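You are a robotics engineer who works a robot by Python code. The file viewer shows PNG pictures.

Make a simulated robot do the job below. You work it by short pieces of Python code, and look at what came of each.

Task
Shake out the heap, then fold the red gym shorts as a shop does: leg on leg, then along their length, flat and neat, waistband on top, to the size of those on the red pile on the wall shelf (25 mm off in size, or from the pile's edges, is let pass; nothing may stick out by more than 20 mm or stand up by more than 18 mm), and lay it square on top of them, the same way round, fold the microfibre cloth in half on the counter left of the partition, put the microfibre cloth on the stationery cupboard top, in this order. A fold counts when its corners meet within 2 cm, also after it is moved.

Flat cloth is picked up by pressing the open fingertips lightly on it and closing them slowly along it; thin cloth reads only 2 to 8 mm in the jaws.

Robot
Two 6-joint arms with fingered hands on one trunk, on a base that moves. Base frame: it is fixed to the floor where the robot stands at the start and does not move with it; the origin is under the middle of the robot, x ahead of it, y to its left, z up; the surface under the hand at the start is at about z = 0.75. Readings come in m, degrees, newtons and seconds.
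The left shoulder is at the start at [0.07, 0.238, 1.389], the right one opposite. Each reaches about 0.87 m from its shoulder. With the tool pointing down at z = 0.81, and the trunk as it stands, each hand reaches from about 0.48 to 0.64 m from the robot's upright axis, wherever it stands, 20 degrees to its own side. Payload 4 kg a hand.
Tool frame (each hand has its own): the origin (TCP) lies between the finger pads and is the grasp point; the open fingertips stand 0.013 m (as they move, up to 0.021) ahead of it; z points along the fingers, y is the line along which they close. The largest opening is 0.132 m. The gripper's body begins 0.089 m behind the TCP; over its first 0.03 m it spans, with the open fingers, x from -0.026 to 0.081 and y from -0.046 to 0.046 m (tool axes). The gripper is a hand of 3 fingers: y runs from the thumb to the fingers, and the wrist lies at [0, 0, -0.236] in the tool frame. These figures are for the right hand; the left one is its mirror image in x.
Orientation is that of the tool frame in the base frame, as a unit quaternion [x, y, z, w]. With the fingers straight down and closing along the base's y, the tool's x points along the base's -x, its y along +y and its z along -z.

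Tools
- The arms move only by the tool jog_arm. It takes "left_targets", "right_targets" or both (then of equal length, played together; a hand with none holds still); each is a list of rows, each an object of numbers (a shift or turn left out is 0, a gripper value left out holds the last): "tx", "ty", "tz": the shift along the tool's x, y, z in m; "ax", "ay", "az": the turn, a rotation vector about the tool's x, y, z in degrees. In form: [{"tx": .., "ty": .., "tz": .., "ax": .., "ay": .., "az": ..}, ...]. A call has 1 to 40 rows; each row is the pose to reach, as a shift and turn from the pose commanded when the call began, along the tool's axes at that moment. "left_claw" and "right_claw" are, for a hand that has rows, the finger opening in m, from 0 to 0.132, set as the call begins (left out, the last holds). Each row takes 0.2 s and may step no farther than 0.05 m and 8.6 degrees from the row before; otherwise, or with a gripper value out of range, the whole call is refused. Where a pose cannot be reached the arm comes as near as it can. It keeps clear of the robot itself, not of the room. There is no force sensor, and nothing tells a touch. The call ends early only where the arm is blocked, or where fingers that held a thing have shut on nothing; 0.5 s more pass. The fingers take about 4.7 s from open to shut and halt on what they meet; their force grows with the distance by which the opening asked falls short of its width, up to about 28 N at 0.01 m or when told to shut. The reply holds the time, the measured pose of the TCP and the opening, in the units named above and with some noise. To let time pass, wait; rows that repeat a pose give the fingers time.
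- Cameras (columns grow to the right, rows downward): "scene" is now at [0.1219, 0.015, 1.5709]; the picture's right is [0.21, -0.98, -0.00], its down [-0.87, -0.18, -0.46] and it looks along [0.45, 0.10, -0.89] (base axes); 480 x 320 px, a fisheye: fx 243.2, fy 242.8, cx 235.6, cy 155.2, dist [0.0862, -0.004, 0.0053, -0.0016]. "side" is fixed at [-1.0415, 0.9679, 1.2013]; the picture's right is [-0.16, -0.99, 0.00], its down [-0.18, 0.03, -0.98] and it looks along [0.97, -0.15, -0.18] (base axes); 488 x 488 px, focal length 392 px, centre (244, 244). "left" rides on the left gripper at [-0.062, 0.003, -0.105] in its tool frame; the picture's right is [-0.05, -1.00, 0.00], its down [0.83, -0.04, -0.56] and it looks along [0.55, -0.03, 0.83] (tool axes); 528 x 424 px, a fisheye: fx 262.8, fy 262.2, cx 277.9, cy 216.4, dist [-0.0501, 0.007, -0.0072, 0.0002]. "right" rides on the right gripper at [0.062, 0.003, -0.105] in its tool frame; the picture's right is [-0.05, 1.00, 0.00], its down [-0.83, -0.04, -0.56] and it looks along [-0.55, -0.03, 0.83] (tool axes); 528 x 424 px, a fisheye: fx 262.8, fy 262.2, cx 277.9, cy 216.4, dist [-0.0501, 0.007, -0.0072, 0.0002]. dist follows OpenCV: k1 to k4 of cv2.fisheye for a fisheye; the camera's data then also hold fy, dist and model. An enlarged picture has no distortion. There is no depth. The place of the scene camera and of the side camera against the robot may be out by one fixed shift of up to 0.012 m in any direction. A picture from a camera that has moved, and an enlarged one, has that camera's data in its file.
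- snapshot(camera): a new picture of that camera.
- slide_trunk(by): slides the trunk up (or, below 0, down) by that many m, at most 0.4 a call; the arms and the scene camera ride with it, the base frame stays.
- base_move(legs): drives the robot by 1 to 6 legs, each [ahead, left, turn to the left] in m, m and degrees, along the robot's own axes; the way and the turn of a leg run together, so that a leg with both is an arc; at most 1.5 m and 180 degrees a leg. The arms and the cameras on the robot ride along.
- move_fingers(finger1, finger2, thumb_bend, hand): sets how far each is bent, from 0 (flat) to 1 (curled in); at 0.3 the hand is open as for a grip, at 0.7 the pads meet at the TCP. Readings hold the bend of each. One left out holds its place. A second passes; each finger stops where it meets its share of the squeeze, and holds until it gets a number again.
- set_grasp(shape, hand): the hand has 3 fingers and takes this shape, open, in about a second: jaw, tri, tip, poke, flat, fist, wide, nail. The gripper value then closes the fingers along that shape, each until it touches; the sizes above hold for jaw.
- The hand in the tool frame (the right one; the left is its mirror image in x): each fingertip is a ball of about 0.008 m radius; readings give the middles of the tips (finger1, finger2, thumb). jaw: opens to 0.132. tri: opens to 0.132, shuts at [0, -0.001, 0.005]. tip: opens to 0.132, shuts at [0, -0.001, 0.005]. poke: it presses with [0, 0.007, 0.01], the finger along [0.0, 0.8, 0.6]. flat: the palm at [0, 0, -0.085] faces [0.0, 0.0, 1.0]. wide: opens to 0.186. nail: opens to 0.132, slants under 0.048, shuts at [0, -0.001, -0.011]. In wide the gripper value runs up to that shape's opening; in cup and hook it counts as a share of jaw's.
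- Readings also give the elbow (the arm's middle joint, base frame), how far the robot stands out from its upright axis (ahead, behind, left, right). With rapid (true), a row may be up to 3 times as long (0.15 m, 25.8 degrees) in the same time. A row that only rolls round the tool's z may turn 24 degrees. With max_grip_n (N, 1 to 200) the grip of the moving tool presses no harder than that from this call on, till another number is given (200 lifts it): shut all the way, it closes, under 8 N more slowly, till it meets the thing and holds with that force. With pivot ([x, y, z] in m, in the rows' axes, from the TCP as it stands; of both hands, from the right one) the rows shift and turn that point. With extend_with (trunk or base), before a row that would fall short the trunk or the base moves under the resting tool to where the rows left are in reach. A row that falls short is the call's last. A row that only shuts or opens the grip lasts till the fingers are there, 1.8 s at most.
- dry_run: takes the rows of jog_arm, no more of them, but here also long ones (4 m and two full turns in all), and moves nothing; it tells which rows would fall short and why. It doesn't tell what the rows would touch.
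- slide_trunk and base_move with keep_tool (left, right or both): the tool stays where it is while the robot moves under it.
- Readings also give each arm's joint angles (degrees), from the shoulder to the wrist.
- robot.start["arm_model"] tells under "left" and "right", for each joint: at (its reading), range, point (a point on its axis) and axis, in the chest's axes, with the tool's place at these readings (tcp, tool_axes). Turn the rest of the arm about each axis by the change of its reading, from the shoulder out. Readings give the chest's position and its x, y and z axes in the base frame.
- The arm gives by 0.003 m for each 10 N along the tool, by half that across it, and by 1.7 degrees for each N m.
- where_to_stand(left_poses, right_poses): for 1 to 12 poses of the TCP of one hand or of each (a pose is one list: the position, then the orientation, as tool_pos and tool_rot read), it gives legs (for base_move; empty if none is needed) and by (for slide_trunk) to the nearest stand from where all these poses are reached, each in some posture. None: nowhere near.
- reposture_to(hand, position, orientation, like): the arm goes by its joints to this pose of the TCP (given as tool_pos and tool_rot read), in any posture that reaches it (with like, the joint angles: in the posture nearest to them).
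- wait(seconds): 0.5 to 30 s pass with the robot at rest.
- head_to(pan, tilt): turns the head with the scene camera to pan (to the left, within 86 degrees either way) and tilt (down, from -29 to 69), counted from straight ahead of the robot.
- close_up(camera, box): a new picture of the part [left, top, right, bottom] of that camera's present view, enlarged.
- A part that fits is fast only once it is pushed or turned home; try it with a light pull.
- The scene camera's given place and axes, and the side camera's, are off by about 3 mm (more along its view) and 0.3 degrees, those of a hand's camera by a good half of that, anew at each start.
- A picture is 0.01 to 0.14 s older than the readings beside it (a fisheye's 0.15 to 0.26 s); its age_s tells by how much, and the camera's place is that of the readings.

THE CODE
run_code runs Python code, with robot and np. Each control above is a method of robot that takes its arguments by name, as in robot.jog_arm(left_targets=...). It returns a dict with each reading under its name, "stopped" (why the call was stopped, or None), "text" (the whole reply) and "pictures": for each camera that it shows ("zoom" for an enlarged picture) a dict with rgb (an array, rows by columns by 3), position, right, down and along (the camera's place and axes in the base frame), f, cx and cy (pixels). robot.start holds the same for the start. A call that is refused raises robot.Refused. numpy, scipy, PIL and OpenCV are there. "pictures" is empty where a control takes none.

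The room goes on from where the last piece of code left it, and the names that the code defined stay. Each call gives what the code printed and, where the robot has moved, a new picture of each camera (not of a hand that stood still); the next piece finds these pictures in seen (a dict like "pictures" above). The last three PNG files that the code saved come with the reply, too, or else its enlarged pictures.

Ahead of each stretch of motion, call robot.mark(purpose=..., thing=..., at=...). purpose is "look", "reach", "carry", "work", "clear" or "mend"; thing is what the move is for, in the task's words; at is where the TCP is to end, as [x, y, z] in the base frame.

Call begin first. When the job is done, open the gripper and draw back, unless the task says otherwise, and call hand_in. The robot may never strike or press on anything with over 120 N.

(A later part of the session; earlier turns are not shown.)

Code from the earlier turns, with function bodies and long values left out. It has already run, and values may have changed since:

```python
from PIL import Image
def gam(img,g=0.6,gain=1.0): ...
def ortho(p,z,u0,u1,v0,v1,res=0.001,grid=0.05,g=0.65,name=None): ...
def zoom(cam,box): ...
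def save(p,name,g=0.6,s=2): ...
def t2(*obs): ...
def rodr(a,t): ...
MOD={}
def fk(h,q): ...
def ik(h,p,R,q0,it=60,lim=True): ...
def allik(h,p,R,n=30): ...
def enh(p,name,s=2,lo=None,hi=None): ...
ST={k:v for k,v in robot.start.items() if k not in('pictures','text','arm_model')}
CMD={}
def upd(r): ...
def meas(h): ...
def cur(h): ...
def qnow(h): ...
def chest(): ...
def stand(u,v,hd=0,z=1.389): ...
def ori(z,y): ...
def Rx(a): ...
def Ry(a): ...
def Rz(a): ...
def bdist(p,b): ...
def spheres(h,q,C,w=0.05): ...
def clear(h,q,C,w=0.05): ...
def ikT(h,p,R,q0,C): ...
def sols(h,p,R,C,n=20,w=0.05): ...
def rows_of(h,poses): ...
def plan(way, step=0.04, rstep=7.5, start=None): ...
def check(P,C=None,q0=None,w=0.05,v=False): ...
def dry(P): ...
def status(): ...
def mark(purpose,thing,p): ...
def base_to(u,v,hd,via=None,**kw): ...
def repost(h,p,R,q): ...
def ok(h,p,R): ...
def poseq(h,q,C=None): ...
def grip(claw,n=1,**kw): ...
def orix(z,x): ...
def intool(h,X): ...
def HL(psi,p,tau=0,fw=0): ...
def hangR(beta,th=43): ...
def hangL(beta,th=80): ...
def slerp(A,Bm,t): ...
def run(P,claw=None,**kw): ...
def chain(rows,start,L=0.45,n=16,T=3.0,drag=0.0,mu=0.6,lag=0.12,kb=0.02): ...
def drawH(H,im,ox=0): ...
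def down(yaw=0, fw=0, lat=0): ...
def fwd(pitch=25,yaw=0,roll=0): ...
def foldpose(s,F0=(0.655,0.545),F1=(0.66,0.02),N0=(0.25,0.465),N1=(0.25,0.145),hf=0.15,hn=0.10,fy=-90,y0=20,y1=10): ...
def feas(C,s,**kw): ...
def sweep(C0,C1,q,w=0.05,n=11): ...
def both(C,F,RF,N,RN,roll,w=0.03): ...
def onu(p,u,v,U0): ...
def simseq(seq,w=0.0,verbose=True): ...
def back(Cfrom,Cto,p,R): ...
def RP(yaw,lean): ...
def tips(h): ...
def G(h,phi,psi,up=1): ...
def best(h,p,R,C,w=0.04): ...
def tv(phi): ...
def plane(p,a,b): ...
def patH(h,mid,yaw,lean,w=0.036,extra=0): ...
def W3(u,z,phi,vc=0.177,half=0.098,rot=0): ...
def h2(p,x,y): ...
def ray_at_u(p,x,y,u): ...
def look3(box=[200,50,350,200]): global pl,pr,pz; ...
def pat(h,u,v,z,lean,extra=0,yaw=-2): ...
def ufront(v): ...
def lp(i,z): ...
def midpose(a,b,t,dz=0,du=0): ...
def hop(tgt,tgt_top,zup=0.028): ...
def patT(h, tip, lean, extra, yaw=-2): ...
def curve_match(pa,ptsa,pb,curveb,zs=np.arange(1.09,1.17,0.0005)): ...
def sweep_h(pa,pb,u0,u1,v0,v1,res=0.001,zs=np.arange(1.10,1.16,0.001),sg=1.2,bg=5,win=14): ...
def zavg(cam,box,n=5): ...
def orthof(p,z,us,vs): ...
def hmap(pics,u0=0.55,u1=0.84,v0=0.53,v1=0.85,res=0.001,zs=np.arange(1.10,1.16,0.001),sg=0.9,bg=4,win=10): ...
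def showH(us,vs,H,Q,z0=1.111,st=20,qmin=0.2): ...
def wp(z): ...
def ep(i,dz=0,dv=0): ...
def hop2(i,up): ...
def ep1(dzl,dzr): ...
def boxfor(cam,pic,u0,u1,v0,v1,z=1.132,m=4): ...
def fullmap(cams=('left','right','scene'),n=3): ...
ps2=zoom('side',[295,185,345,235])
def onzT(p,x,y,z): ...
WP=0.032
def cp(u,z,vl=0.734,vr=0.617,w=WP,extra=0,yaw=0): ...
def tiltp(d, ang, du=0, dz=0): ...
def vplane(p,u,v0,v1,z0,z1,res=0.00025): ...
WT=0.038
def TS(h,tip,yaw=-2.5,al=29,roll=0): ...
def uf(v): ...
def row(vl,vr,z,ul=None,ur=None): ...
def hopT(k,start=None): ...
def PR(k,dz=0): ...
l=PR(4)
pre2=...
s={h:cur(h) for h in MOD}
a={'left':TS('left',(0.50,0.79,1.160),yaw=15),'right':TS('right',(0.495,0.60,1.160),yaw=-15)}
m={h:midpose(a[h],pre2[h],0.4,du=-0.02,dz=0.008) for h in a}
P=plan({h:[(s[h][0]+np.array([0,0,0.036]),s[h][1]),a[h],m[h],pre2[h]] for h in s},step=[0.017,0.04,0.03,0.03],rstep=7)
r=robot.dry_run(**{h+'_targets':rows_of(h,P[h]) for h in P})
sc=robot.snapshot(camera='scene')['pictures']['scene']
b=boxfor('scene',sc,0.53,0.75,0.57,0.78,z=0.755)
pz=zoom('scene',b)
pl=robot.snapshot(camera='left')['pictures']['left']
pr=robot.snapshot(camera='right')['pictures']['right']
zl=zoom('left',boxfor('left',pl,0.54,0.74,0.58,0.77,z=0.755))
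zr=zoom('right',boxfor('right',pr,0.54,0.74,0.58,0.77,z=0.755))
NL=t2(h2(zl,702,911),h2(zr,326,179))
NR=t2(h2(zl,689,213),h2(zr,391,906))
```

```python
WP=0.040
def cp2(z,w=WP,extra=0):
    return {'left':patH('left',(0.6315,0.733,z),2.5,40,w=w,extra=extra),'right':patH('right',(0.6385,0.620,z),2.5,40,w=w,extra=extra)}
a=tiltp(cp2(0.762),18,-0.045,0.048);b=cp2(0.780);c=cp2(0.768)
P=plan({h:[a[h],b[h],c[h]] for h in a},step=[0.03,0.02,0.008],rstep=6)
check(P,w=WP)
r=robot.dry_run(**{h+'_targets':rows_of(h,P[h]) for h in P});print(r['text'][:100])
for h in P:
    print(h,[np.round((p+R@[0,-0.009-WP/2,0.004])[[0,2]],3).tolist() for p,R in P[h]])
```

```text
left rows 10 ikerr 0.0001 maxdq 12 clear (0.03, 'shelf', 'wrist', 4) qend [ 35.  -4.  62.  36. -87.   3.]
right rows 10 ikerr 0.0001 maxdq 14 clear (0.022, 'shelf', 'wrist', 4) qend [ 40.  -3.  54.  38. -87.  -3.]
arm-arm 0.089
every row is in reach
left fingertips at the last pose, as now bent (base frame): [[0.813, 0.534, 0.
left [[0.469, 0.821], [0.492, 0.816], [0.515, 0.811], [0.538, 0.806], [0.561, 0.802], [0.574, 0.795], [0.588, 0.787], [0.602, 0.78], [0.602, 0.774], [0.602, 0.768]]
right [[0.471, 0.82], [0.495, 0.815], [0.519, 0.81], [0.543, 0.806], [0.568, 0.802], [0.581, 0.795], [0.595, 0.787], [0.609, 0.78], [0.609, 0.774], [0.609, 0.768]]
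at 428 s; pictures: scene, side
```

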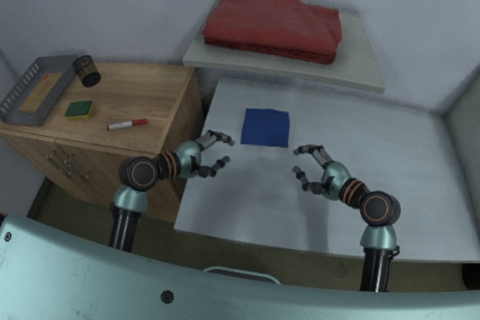

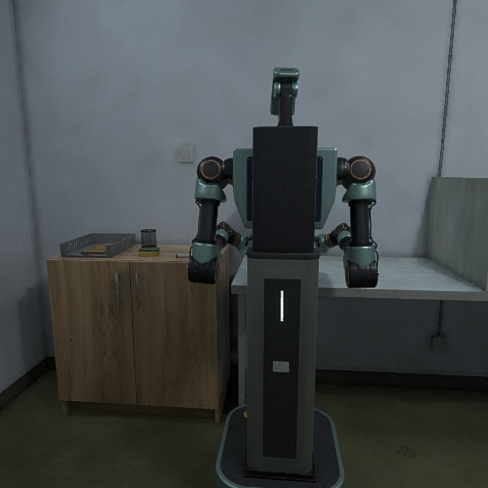

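```python
a=tiltp(cp2(0.762),20,-0.045,0.040);b=cp2(0.779);c=cp2(0.770)
P=plan({h:[a[h],b[h],c[h]] for h in a},step=[0.025,0.014,0.008],rstep=5)
check(P,w=WP)
mark('reach','microfibre cloth',cp2(0.762)['left'][0])
run(P,claw={'left':WP,'right':WP});status()
for h in P: print(h,np.round(tips(h),4))
def lookc(u0=0.50,u1=0.76,v0=0.56,v1=0.80):
    global pz,pl,pr
    sc=robot.snapshot(camera='scene')['pictures']['scene']
    pz=zoom('scene',boxfor('scene',sc,u0,u1,v0,v1,z=0.77));save(pz,'z.png')
    pl=robot.snapshot(camera='left')['pictures']['left'];pr=robot.snapshot(camera='right')['pictures']['right']
    save(pl,'l.png');save(pr,'r.png')
lookc()
```

```text
left rows 12 ikerr 0.0000 maxdq 9 clear (0.037, 'shelf', 'wrist', 7) qend [ 35.  -4.  62.  36. -87.   3.]
right rows 12 ikerr 0.0001 maxdq 11 clear (0.033, 'shelf', 'wrist', 5) qend [ 40.  -3.  54.  38. -88.  -3.]
arm-arm 0.089
left p [0.6298 0.7312 0.7762] z [ 0.13 -0.64 -0.76] y [0.99 0.04 0.13] w 0.0395 q [ 33.8  -3.8  64.6  36.3 -88.    3.6] ('err', array([-0.0008, -0.0001, -0.001 ]))
right p [0.6375 0.6217 0.7762] z [ 0.07  0.65 -0.76] y [0.99 0.04 0.13] w 0.0407 q [ 38.7  -3.2  56.5  38.  -88.4  -2.4] ('err', array([ 0.0001, -0.    , -0.001 ]))
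chest [0.011 0.677 1.189] hd -0.0 t 431.2
left [[0.6576 0.7201 0.7841]
 [0.6587 0.7375 0.7673]
 [0.6022 0.7282 0.7693]]
right [[0.6639 0.6349 0.7837]
 [0.6669 0.6177 0.7689]
 [0.6096 0.6229 0.7697]]
at 431 s; pictures: scene, right, left, side, z.png, l.png, r.png
```

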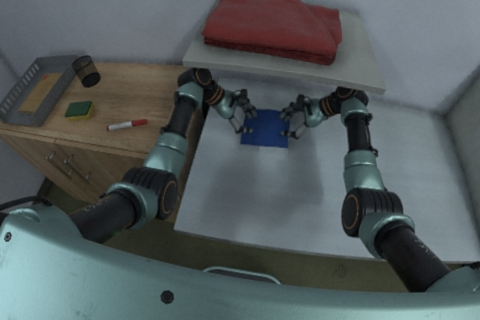

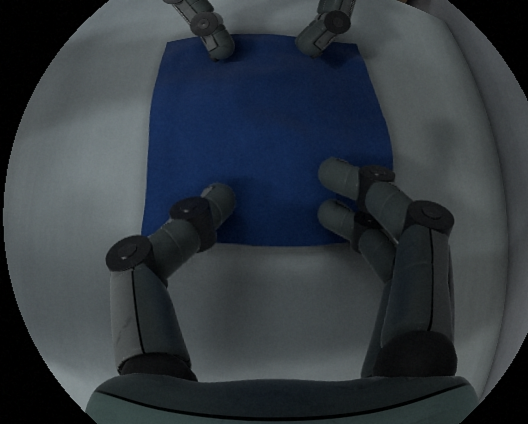

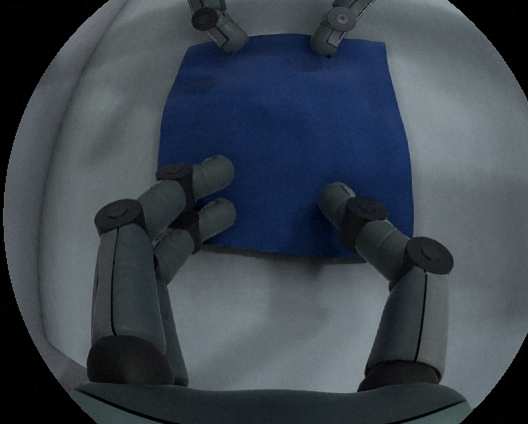

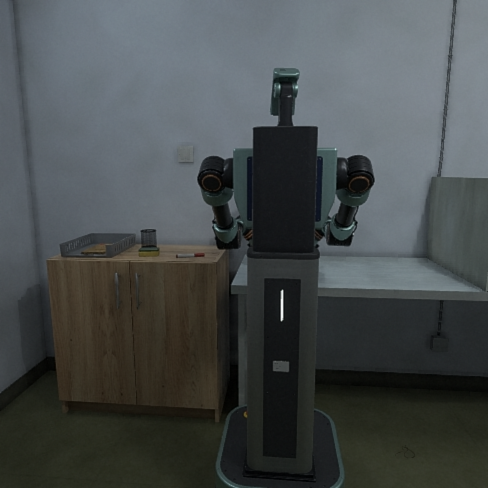

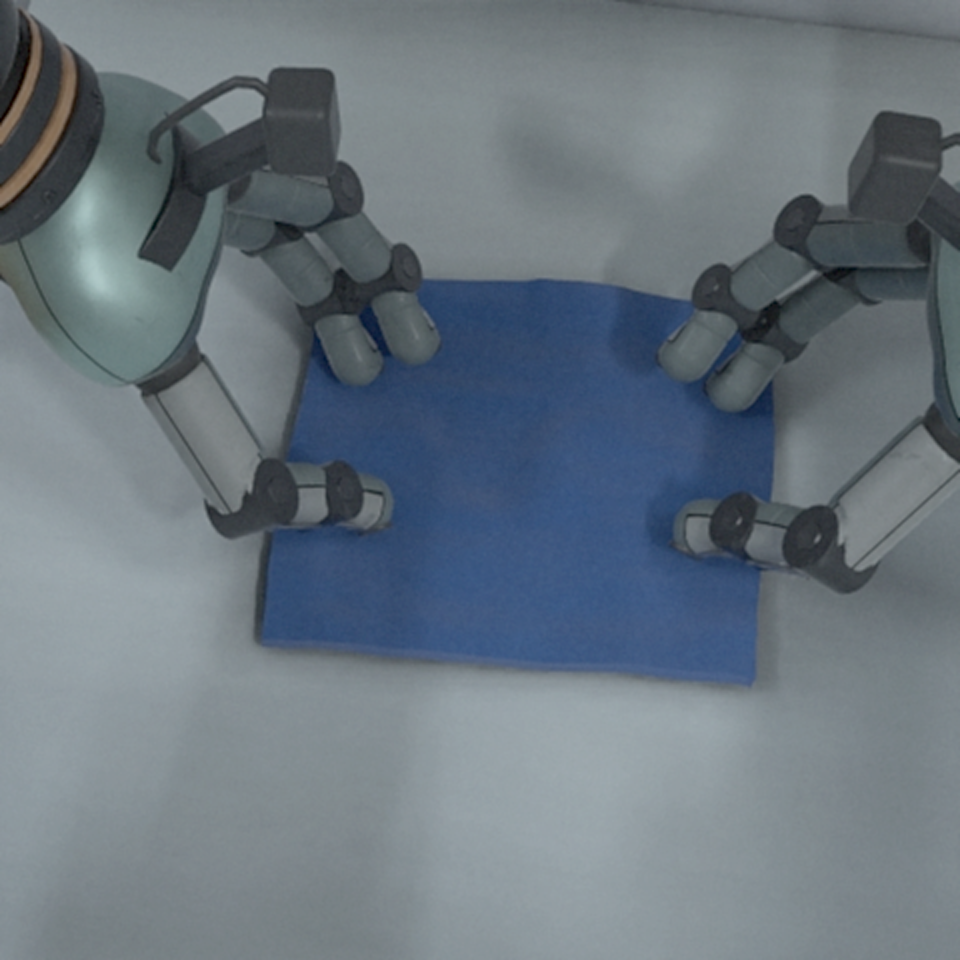

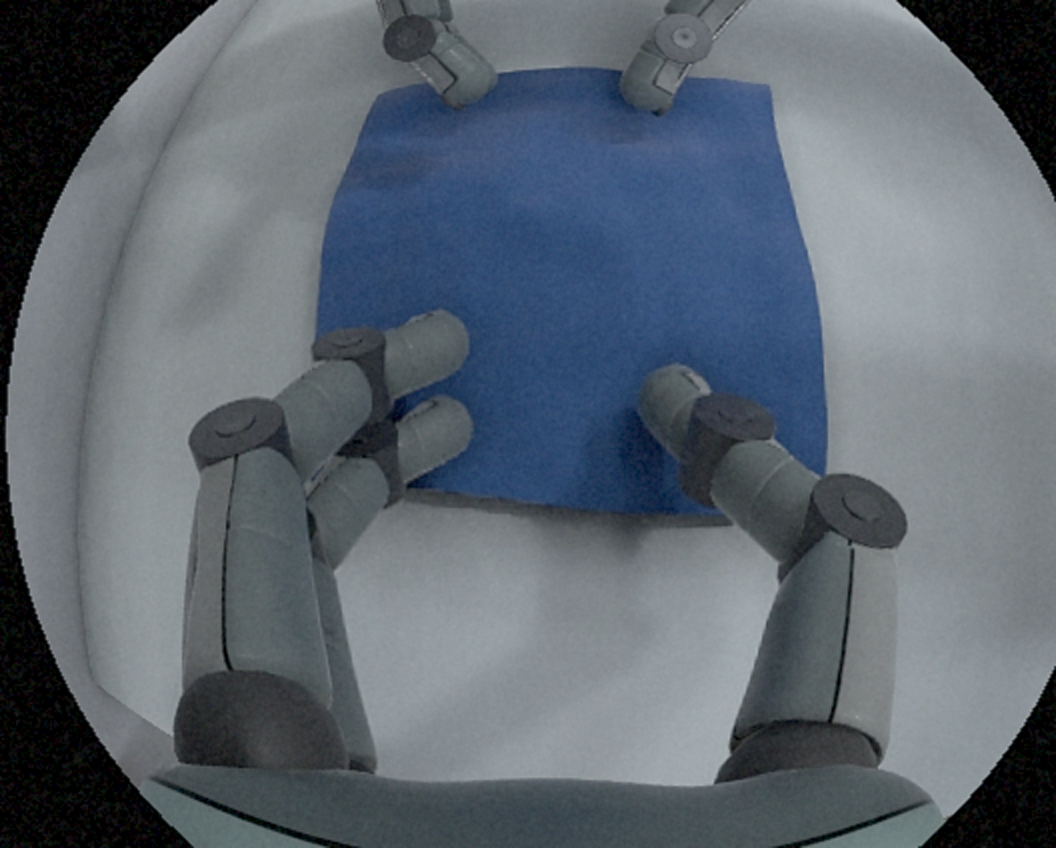

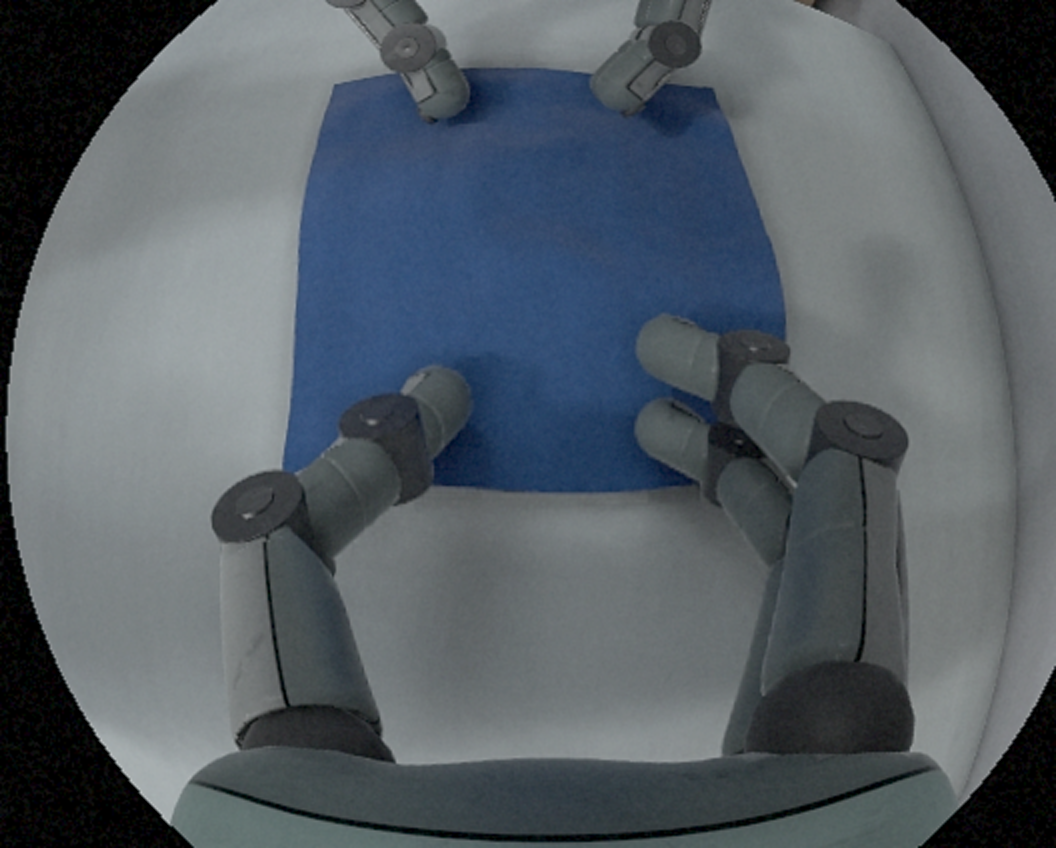

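```python
for n,(p,x,y) in dict(l_near=(pl,826,400),l_far=(pl,316,340),l_NR=(pl,769,86),l_FR=(pl,377,96),r_near=(pr,291,400),r_far=(pr,786,320),r_NL=(pr,335,85),r_FL=(pr,712,88)).items():print(n,onzT(p,x,y,0.758))
l=cp2(0.7625)
run(plan({h:[l[h]] for h in l},step=0.003));status()
for h in P: print(h,np.round(tips(h),4),ST[h+'_bend'])
```

```text
l_near [0.556 0.721 0.758]
l_far [0.71  0.712 0.758]
l_NR [0.564 0.601 0.758]
l_FR [0.713 0.608 0.758]
r_near [0.564 0.625 0.758]
r_far [0.713 0.654 0.758]
r_NL [0.556 0.747 0.758]
r_FL [0.7   0.754 0.758]
left p [0.6298 0.7316 0.7696] z [ 0.13 -0.64 -0.76] y [0.99 0.04 0.13] w 0.0395 q [ 33.8  -3.7  63.3  36.4 -87.    2.9] ('err', array([-0.0008,  0.0003, -0.0001]))
right p [0.6378 0.6224 0.7692] z [ 0.07  0.65 -0.75] y [0.99 0.04 0.13] w 0.0407 q [ 38.9  -3.2  54.8  38.  -87.2  -3.2] ('err', array([ 0.0003,  0.0008, -0.0005]))
chest [0.01  0.677 1.189] hd -0.0 t 432.5
left [[0.6577 0.7206 0.7776]
 [0.6584 0.7388 0.7621]
 [0.6022 0.7286 0.7627]] [0.58, 0.58, 0.58]
right [[0.6641 0.6357 0.7768]
 [0.6671 0.6185 0.7619]
 [0.6098 0.6237 0.7626]] [0.58, 0.58, 0.58]
at 432 s; pictures: scene, right, left, side
```

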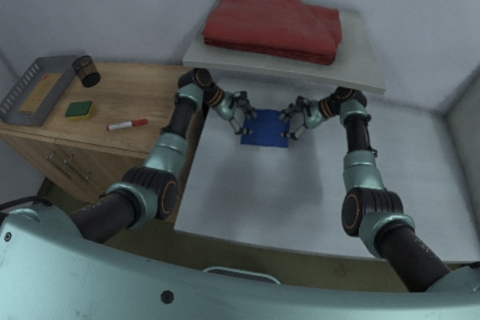

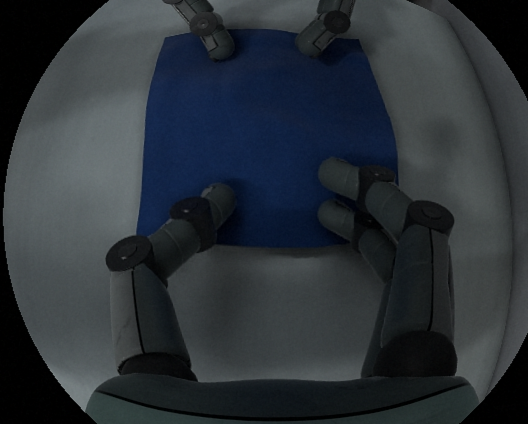

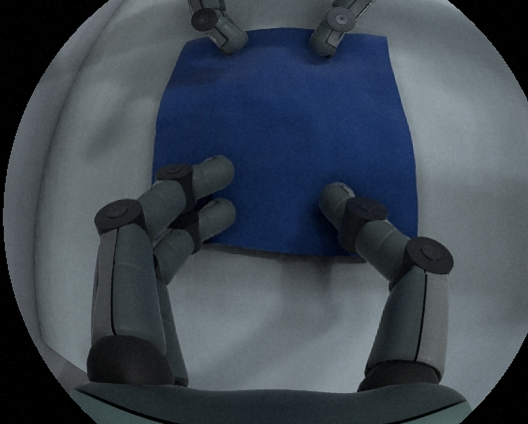

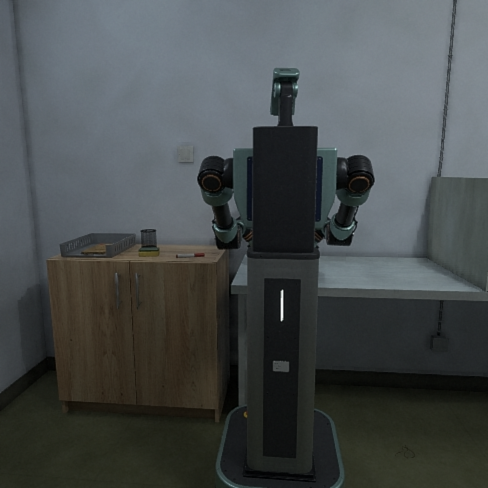

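```python
l=cp2(0.7608)
run(plan({h:[l[h]] for h in l},step=0.003));status()
ws=[0.037,0.032,0.027,0.022,0.017,0.013,0.010,0.009,0.009,0.009]
P={h:[cp2(0.7608,w=w)[h] for w in ws] for h in MOD}
mark('work','microfibre cloth',P['left'][-1][0])
r=run(P,claw={'left':0.0,'right':0.0},max_grip_n=8);status()
for h in P: print(h,np.round(tips(h),4),ST[h+'_bend'])
lookc()
```

```text
left p [0.6294 0.7313 0.769 ] z [ 0.13 -0.64 -0.76] y [0.99 0.04 0.13] w 0.0407 q [ 33.9  -3.7  63.   36.5 -86.9   2.7] ('err', array([-0.0012,  0.    ,  0.001 ]))
right p [0.6375 0.6225 0.7688] z [ 0.07  0.65 -0.75] y [0.99 0.04 0.13] w 0.0407 q [ 39.   -3.2  54.4  38.1 -87.1  -3.4] ('err', array([0.0001, 0.0008, 0.0008]))
chest [0.01  0.677 1.189] hd -0.0 t 433.1
left p [0.6294 0.7312 0.7693] z [ 0.24 -0.64 -0.73] y [0.96 0.04 0.29] w 0.0 q [ 28.1  -4.1  71.3  35.9 -82.1  -1.9] ('err', array([-0.0001, -0.    ,  0.0015]))
right p [0.6367 0.622  0.769 ] z [ 0.19  0.66 -0.73] y [0.96 0.04 0.29] w 0.0 q [ 32.2  -3.4  64.7  38.  -83.1  -7.3] ('err', array([0.0004, 0.0004, 0.0012]))
chest [0.009 0.677 1.189] hd -0.0 t 435.6
left [[0.6283 0.7194 0.7741]
 [0.6429 0.7371 0.7599]
 [0.6253 0.7288 0.7651]] [0.73, 0.68, 0.7]
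right [[0.6376 0.6343 0.7736]
 [0.6509 0.6178 0.7599]
 [0.6342 0.6254 0.7649]] [0.72, 0.67, 0.7]
at 436 s; pictures: scene, right, left, side, z.png, l.png, r.png
```

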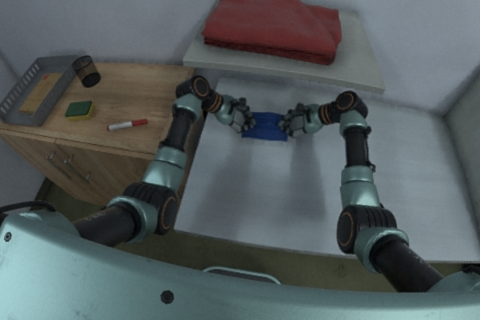

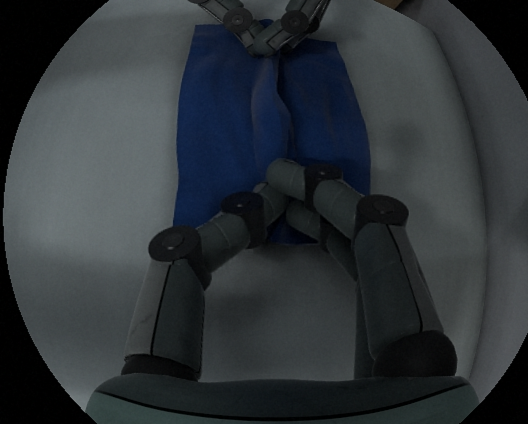

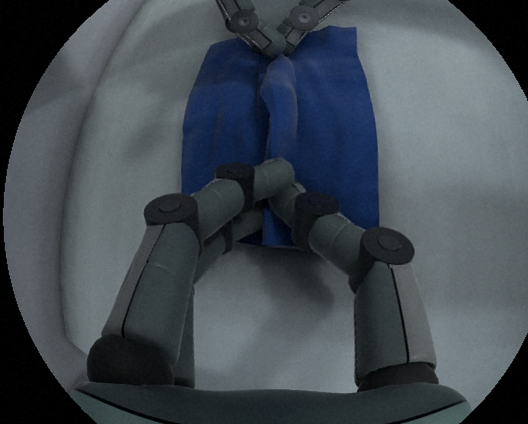

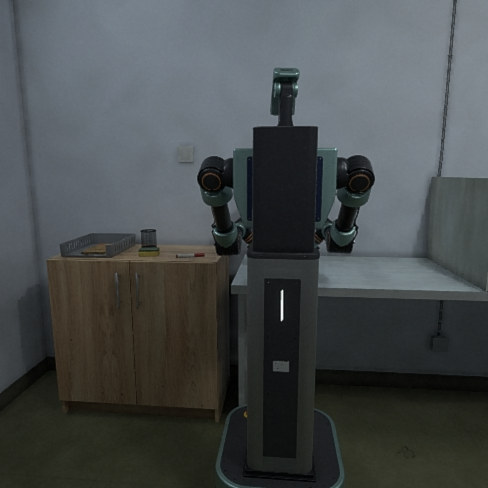

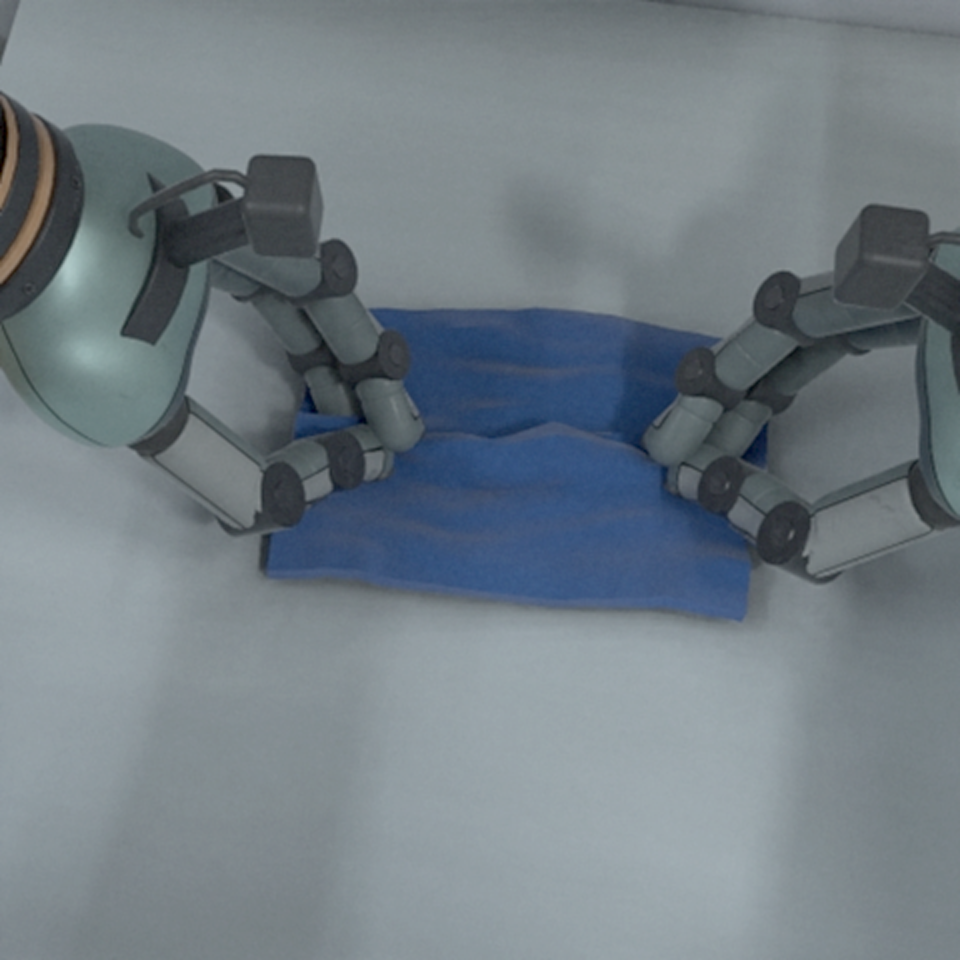

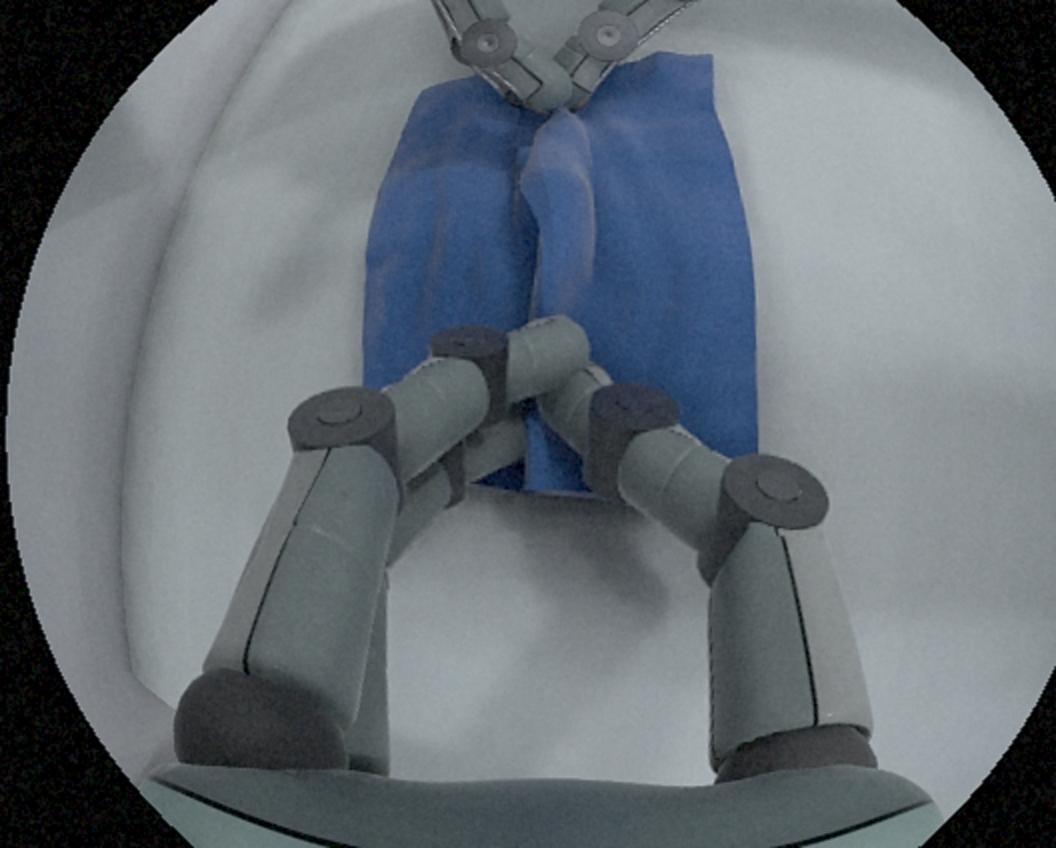

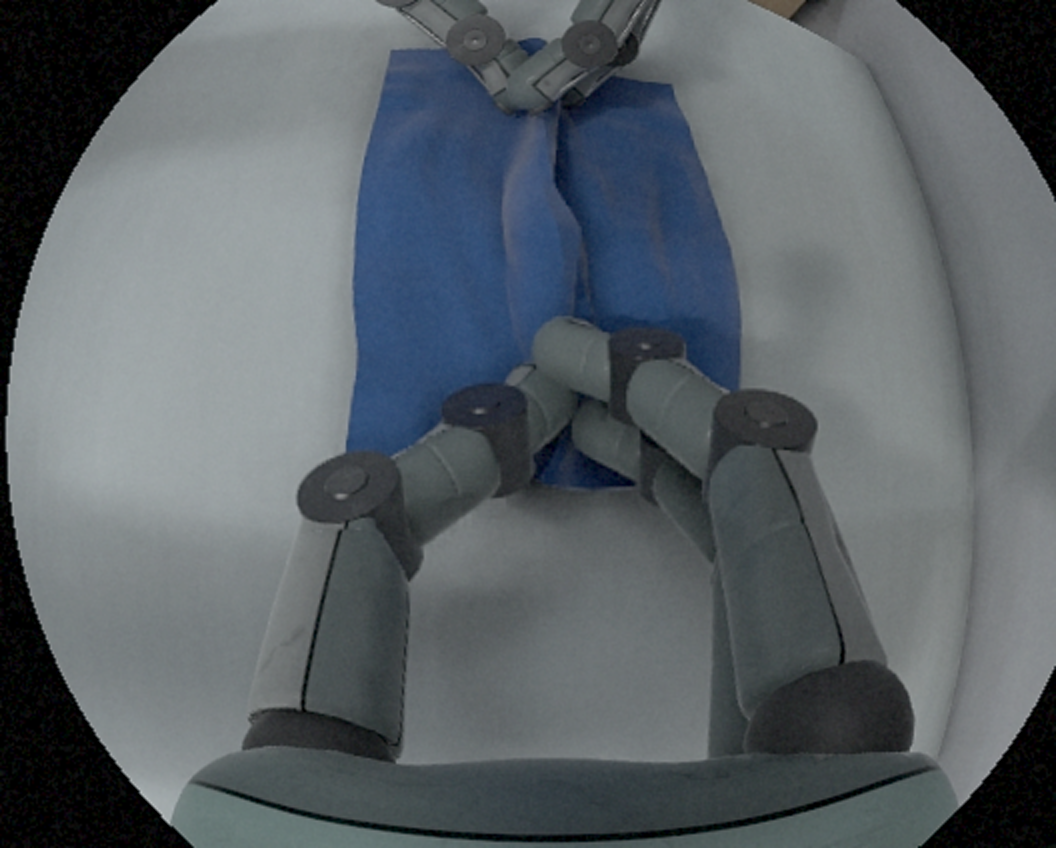

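```python
for n,(p,x,y) in dict(l_near=(pl,757,400),l_far=(pl,363,340),l_NR=(pl,713,55),l_FR=(pl,421,90),r_near=(pr,354,400),r_far=(pr,741,320),r_NL=(pr,390,50),r_FL=(pr,672,85)).items():print(n,onzT(p,x,y,0.758))
print('ridge mid',t2(h2(pz,556,423),h2(pl,522,182),h2(pr,581,232)))
print('ridge L end',t2(h2(pz,299,412),h2(pl,526,488)))
g1={h:cur(h) for h in MOD}
a=tiltp(g1,3,0,0.010);b=tiltp(g1,10,0,0.028)
P=plan({h:[a[h],b[h]] for h in a},step=[0.005,0.008],rstep=4);check(P,w=0)
mark('work','microfibre cloth',P['left'][-1][0])
run(P);status()
for h in P: print(h,np.round(tips(h),4),ST[h+'_bend'])
lookc()
```

```text
l_near [0.583 0.726 0.758]
l_far [0.696 0.711 0.758]
l_NR [0.588 0.604 0.758]
l_FR [0.697 0.606 0.758]
r_near [0.589 0.623 0.758]
r_far [0.699 0.654 0.758]
r_NL [0.58  0.748 0.758]
r_FL [0.685 0.753 0.758]
ridge mid (array([0.6443, 0.6683, 0.7698]), [0.001, 0.0006, 0.0011])
ridge L end (array([0.6355, 0.7492, 0.7702]), [0.0018, 0.0018])
left rows 5 ikerr 0.0001 maxdq 3 clear (0.049, 'shelf', 'wrist', 4) qend [ 23.  -5.  81.  35. -79.  -5.]
right rows 5 ikerr 0.0001 maxdq 3 clear (0.046, 'shelf', 'wrist', 4) qend [ 27.  -4.  76.  37. -81. -10.]
arm-arm 0.089
left p [0.6293 0.7315 0.7946] z [ 0.37 -0.63 -0.68] y [0.89 0.04 0.45] w 0.0 q [ 22.4  -4.9  82.4  35.1 -78.9  -5.1] ('err', array([-0.0002,  0.0003, -0.0012]))
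right p [0.6363 0.6221 0.7951] z [ 0.31  0.66 -0.69] y [0.9  0.04 0.44] w 0.0 q [ 26.6  -3.8  76.6  37.8 -81.1  -9.8] ('err', array([-0.    ,  0.0004, -0.0007]))
chest [0.011 0.677 1.189] hd -0.0 t 437.2
left [[0.6275 0.7197 0.7991]
 [0.6442 0.7376 0.7877]
 [0.626  0.7291 0.7897]] [0.73, 0.68, 0.7]
right [[0.6365 0.6343 0.7998]
 [0.6517 0.6179 0.7884]
 [0.6345 0.6255 0.7906]] [0.72, 0.68, 0.7]
at 437 s; pictures: scene, right, left, side, z.png, l.png, r.png
```

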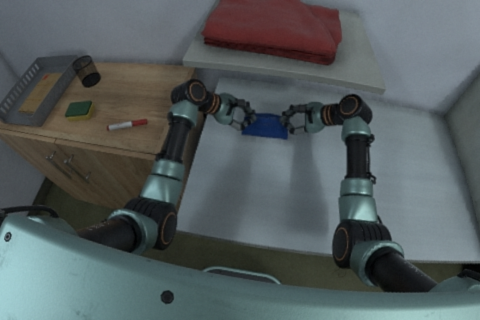

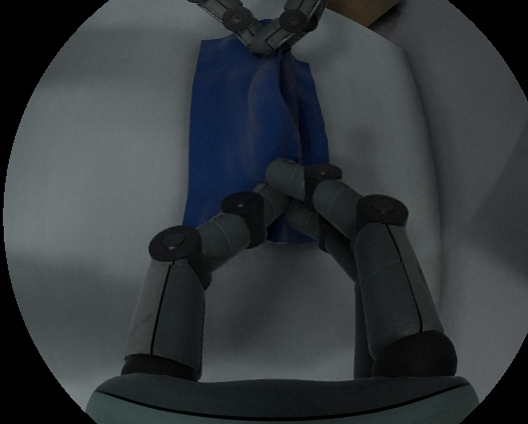

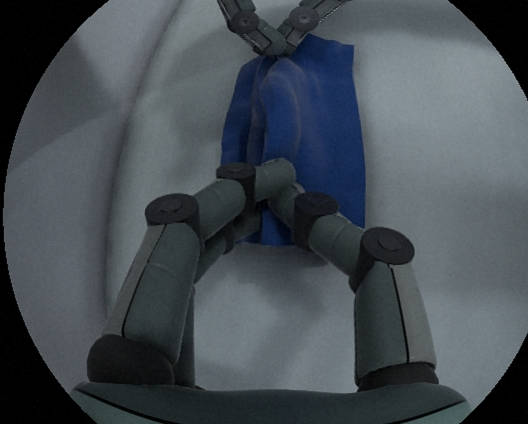

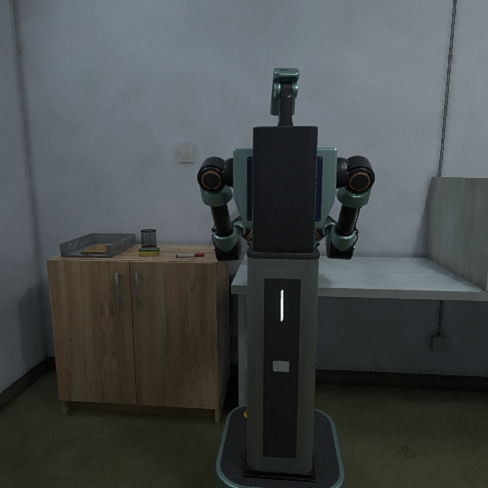

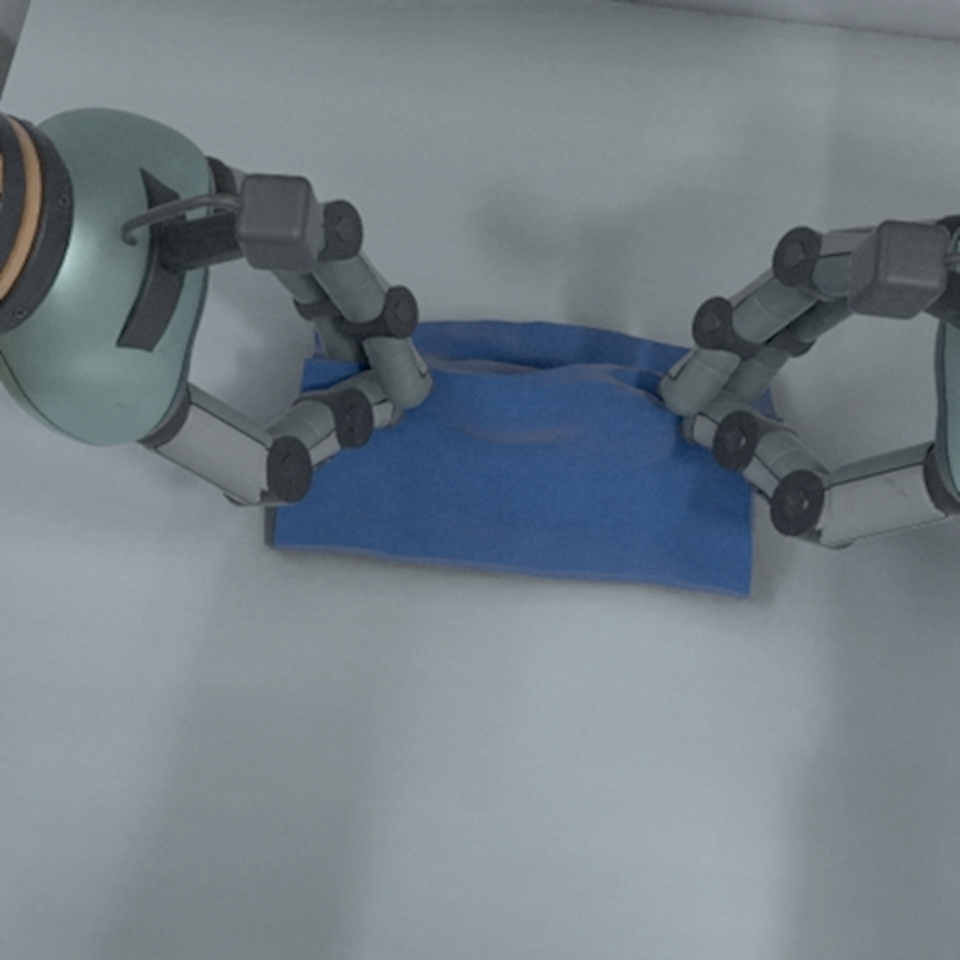

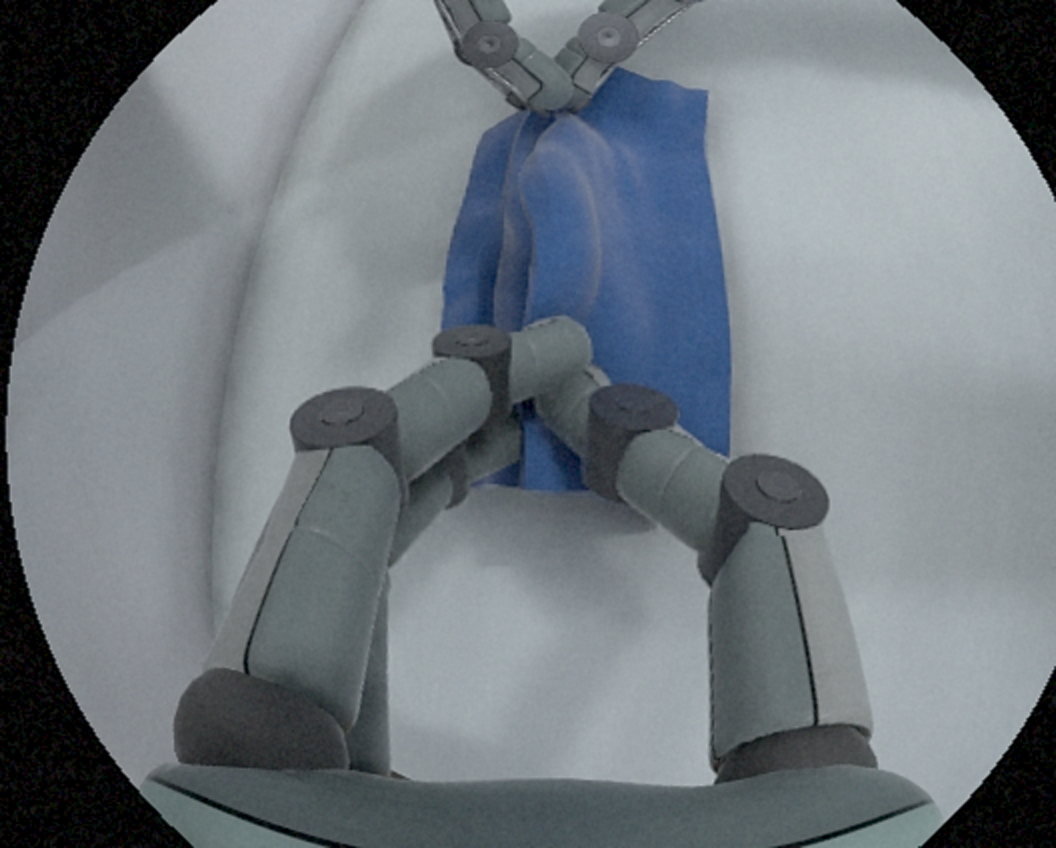

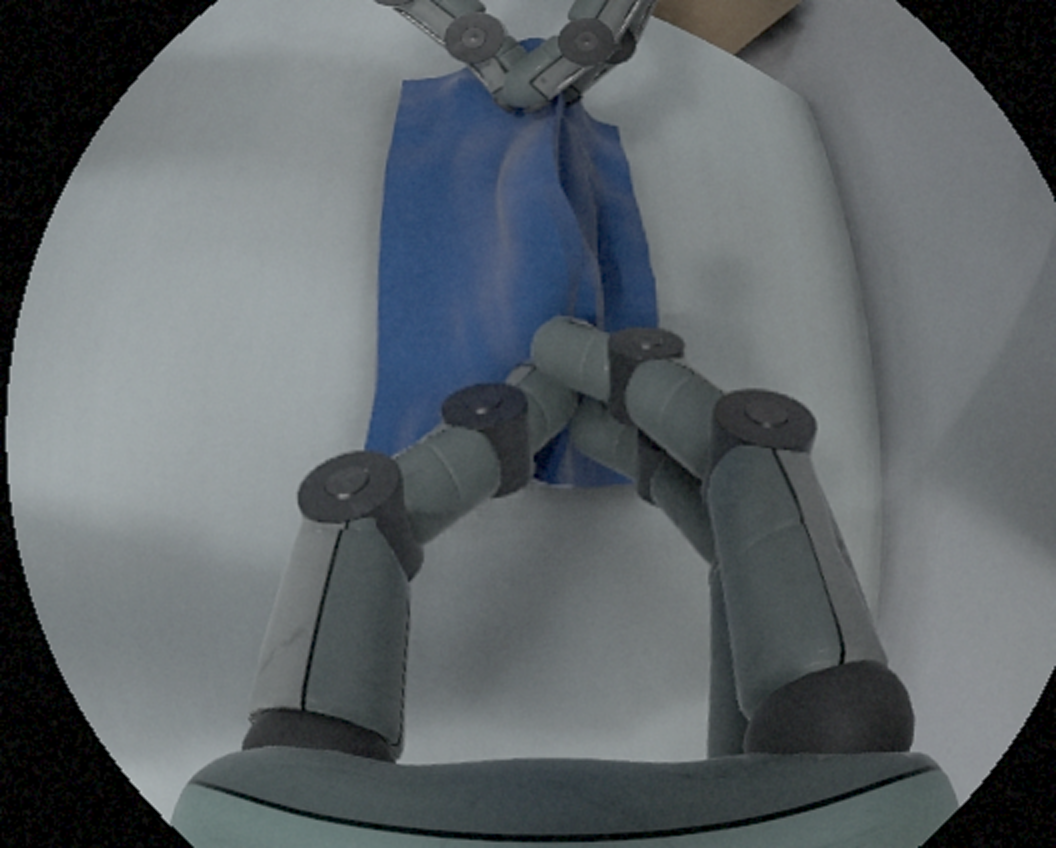

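```python
print('NL',t2(h2(pz,273,545),h2(pr,403,81)),'NR',t2(h2(pz,749,595),h2(pl,708,92)))
print('FL',t2(h2(pz,317,335),h2(pr,619,127)))
a=tiltp(g1,22,0,0.048);b=tiltp(g1,42,-0.005,0.066)
P=plan({h:[a[h],b[h]] for h in a},step=0.01,rstep=4);check(P,w=0)
run(P);status()
for h in P: print(h,np.round(tips(h),4),ST[h+'_bend'])
lookc()
```

```text
NL (array([0.5908, 0.75  , 0.7585]), [0.0009, 0.0009]) NR (array([0.5976, 0.6044, 0.7573]), [0.0011, 0.0011])
FL (array([0.6795, 0.7501, 0.7596]), [0.0013, 0.0013])
left rows 8 ikerr 0.0000 maxdq 4 clear (0.049, 'shelf', 'wrist', 0) qend [  8.  -6.  96.  44. -56. -31.]
right rows 8 ikerr 0.0000 maxdq 4 clear (0.045, 'shelf', 'wrist', 0) qend [ 11.  -5.  93.  44. -60. -34.]
arm-arm 0.089
left p [0.6239 0.7318 0.8329] z [ 0.67 -0.64 -0.38] y [0.53 0.04 0.85] w 0.0 q [  7.8  -5.8  96.1  44.5 -56.4 -31. ] ('err', array([-0.0006,  0.0006, -0.0009]))
right p [0.6312 0.6219 0.8328] z [ 0.63  0.65 -0.42] y [0.52 0.04 0.85] w 0.0 q [ 10.9  -5.1  93.8  44.2 -59.8 -33.6] ('err', array([-0.0002,  0.0003, -0.001 ]))
chest [0.01  0.677 1.189] hd -0.0 t 439.2
left [[0.62   0.7201 0.8358]
 [0.6398 0.7382 0.8345]
 [0.624  0.7286 0.8281]] [0.73, 0.68, 0.7]
right [[0.6305 0.6346 0.8362]
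 [0.6478 0.6176 0.8354]
 [0.6323 0.6248 0.8278]] [0.72, 0.68, 0.7]
at 440 s; pictures: scene, right, left, side, z.png, l.png, r.png
```

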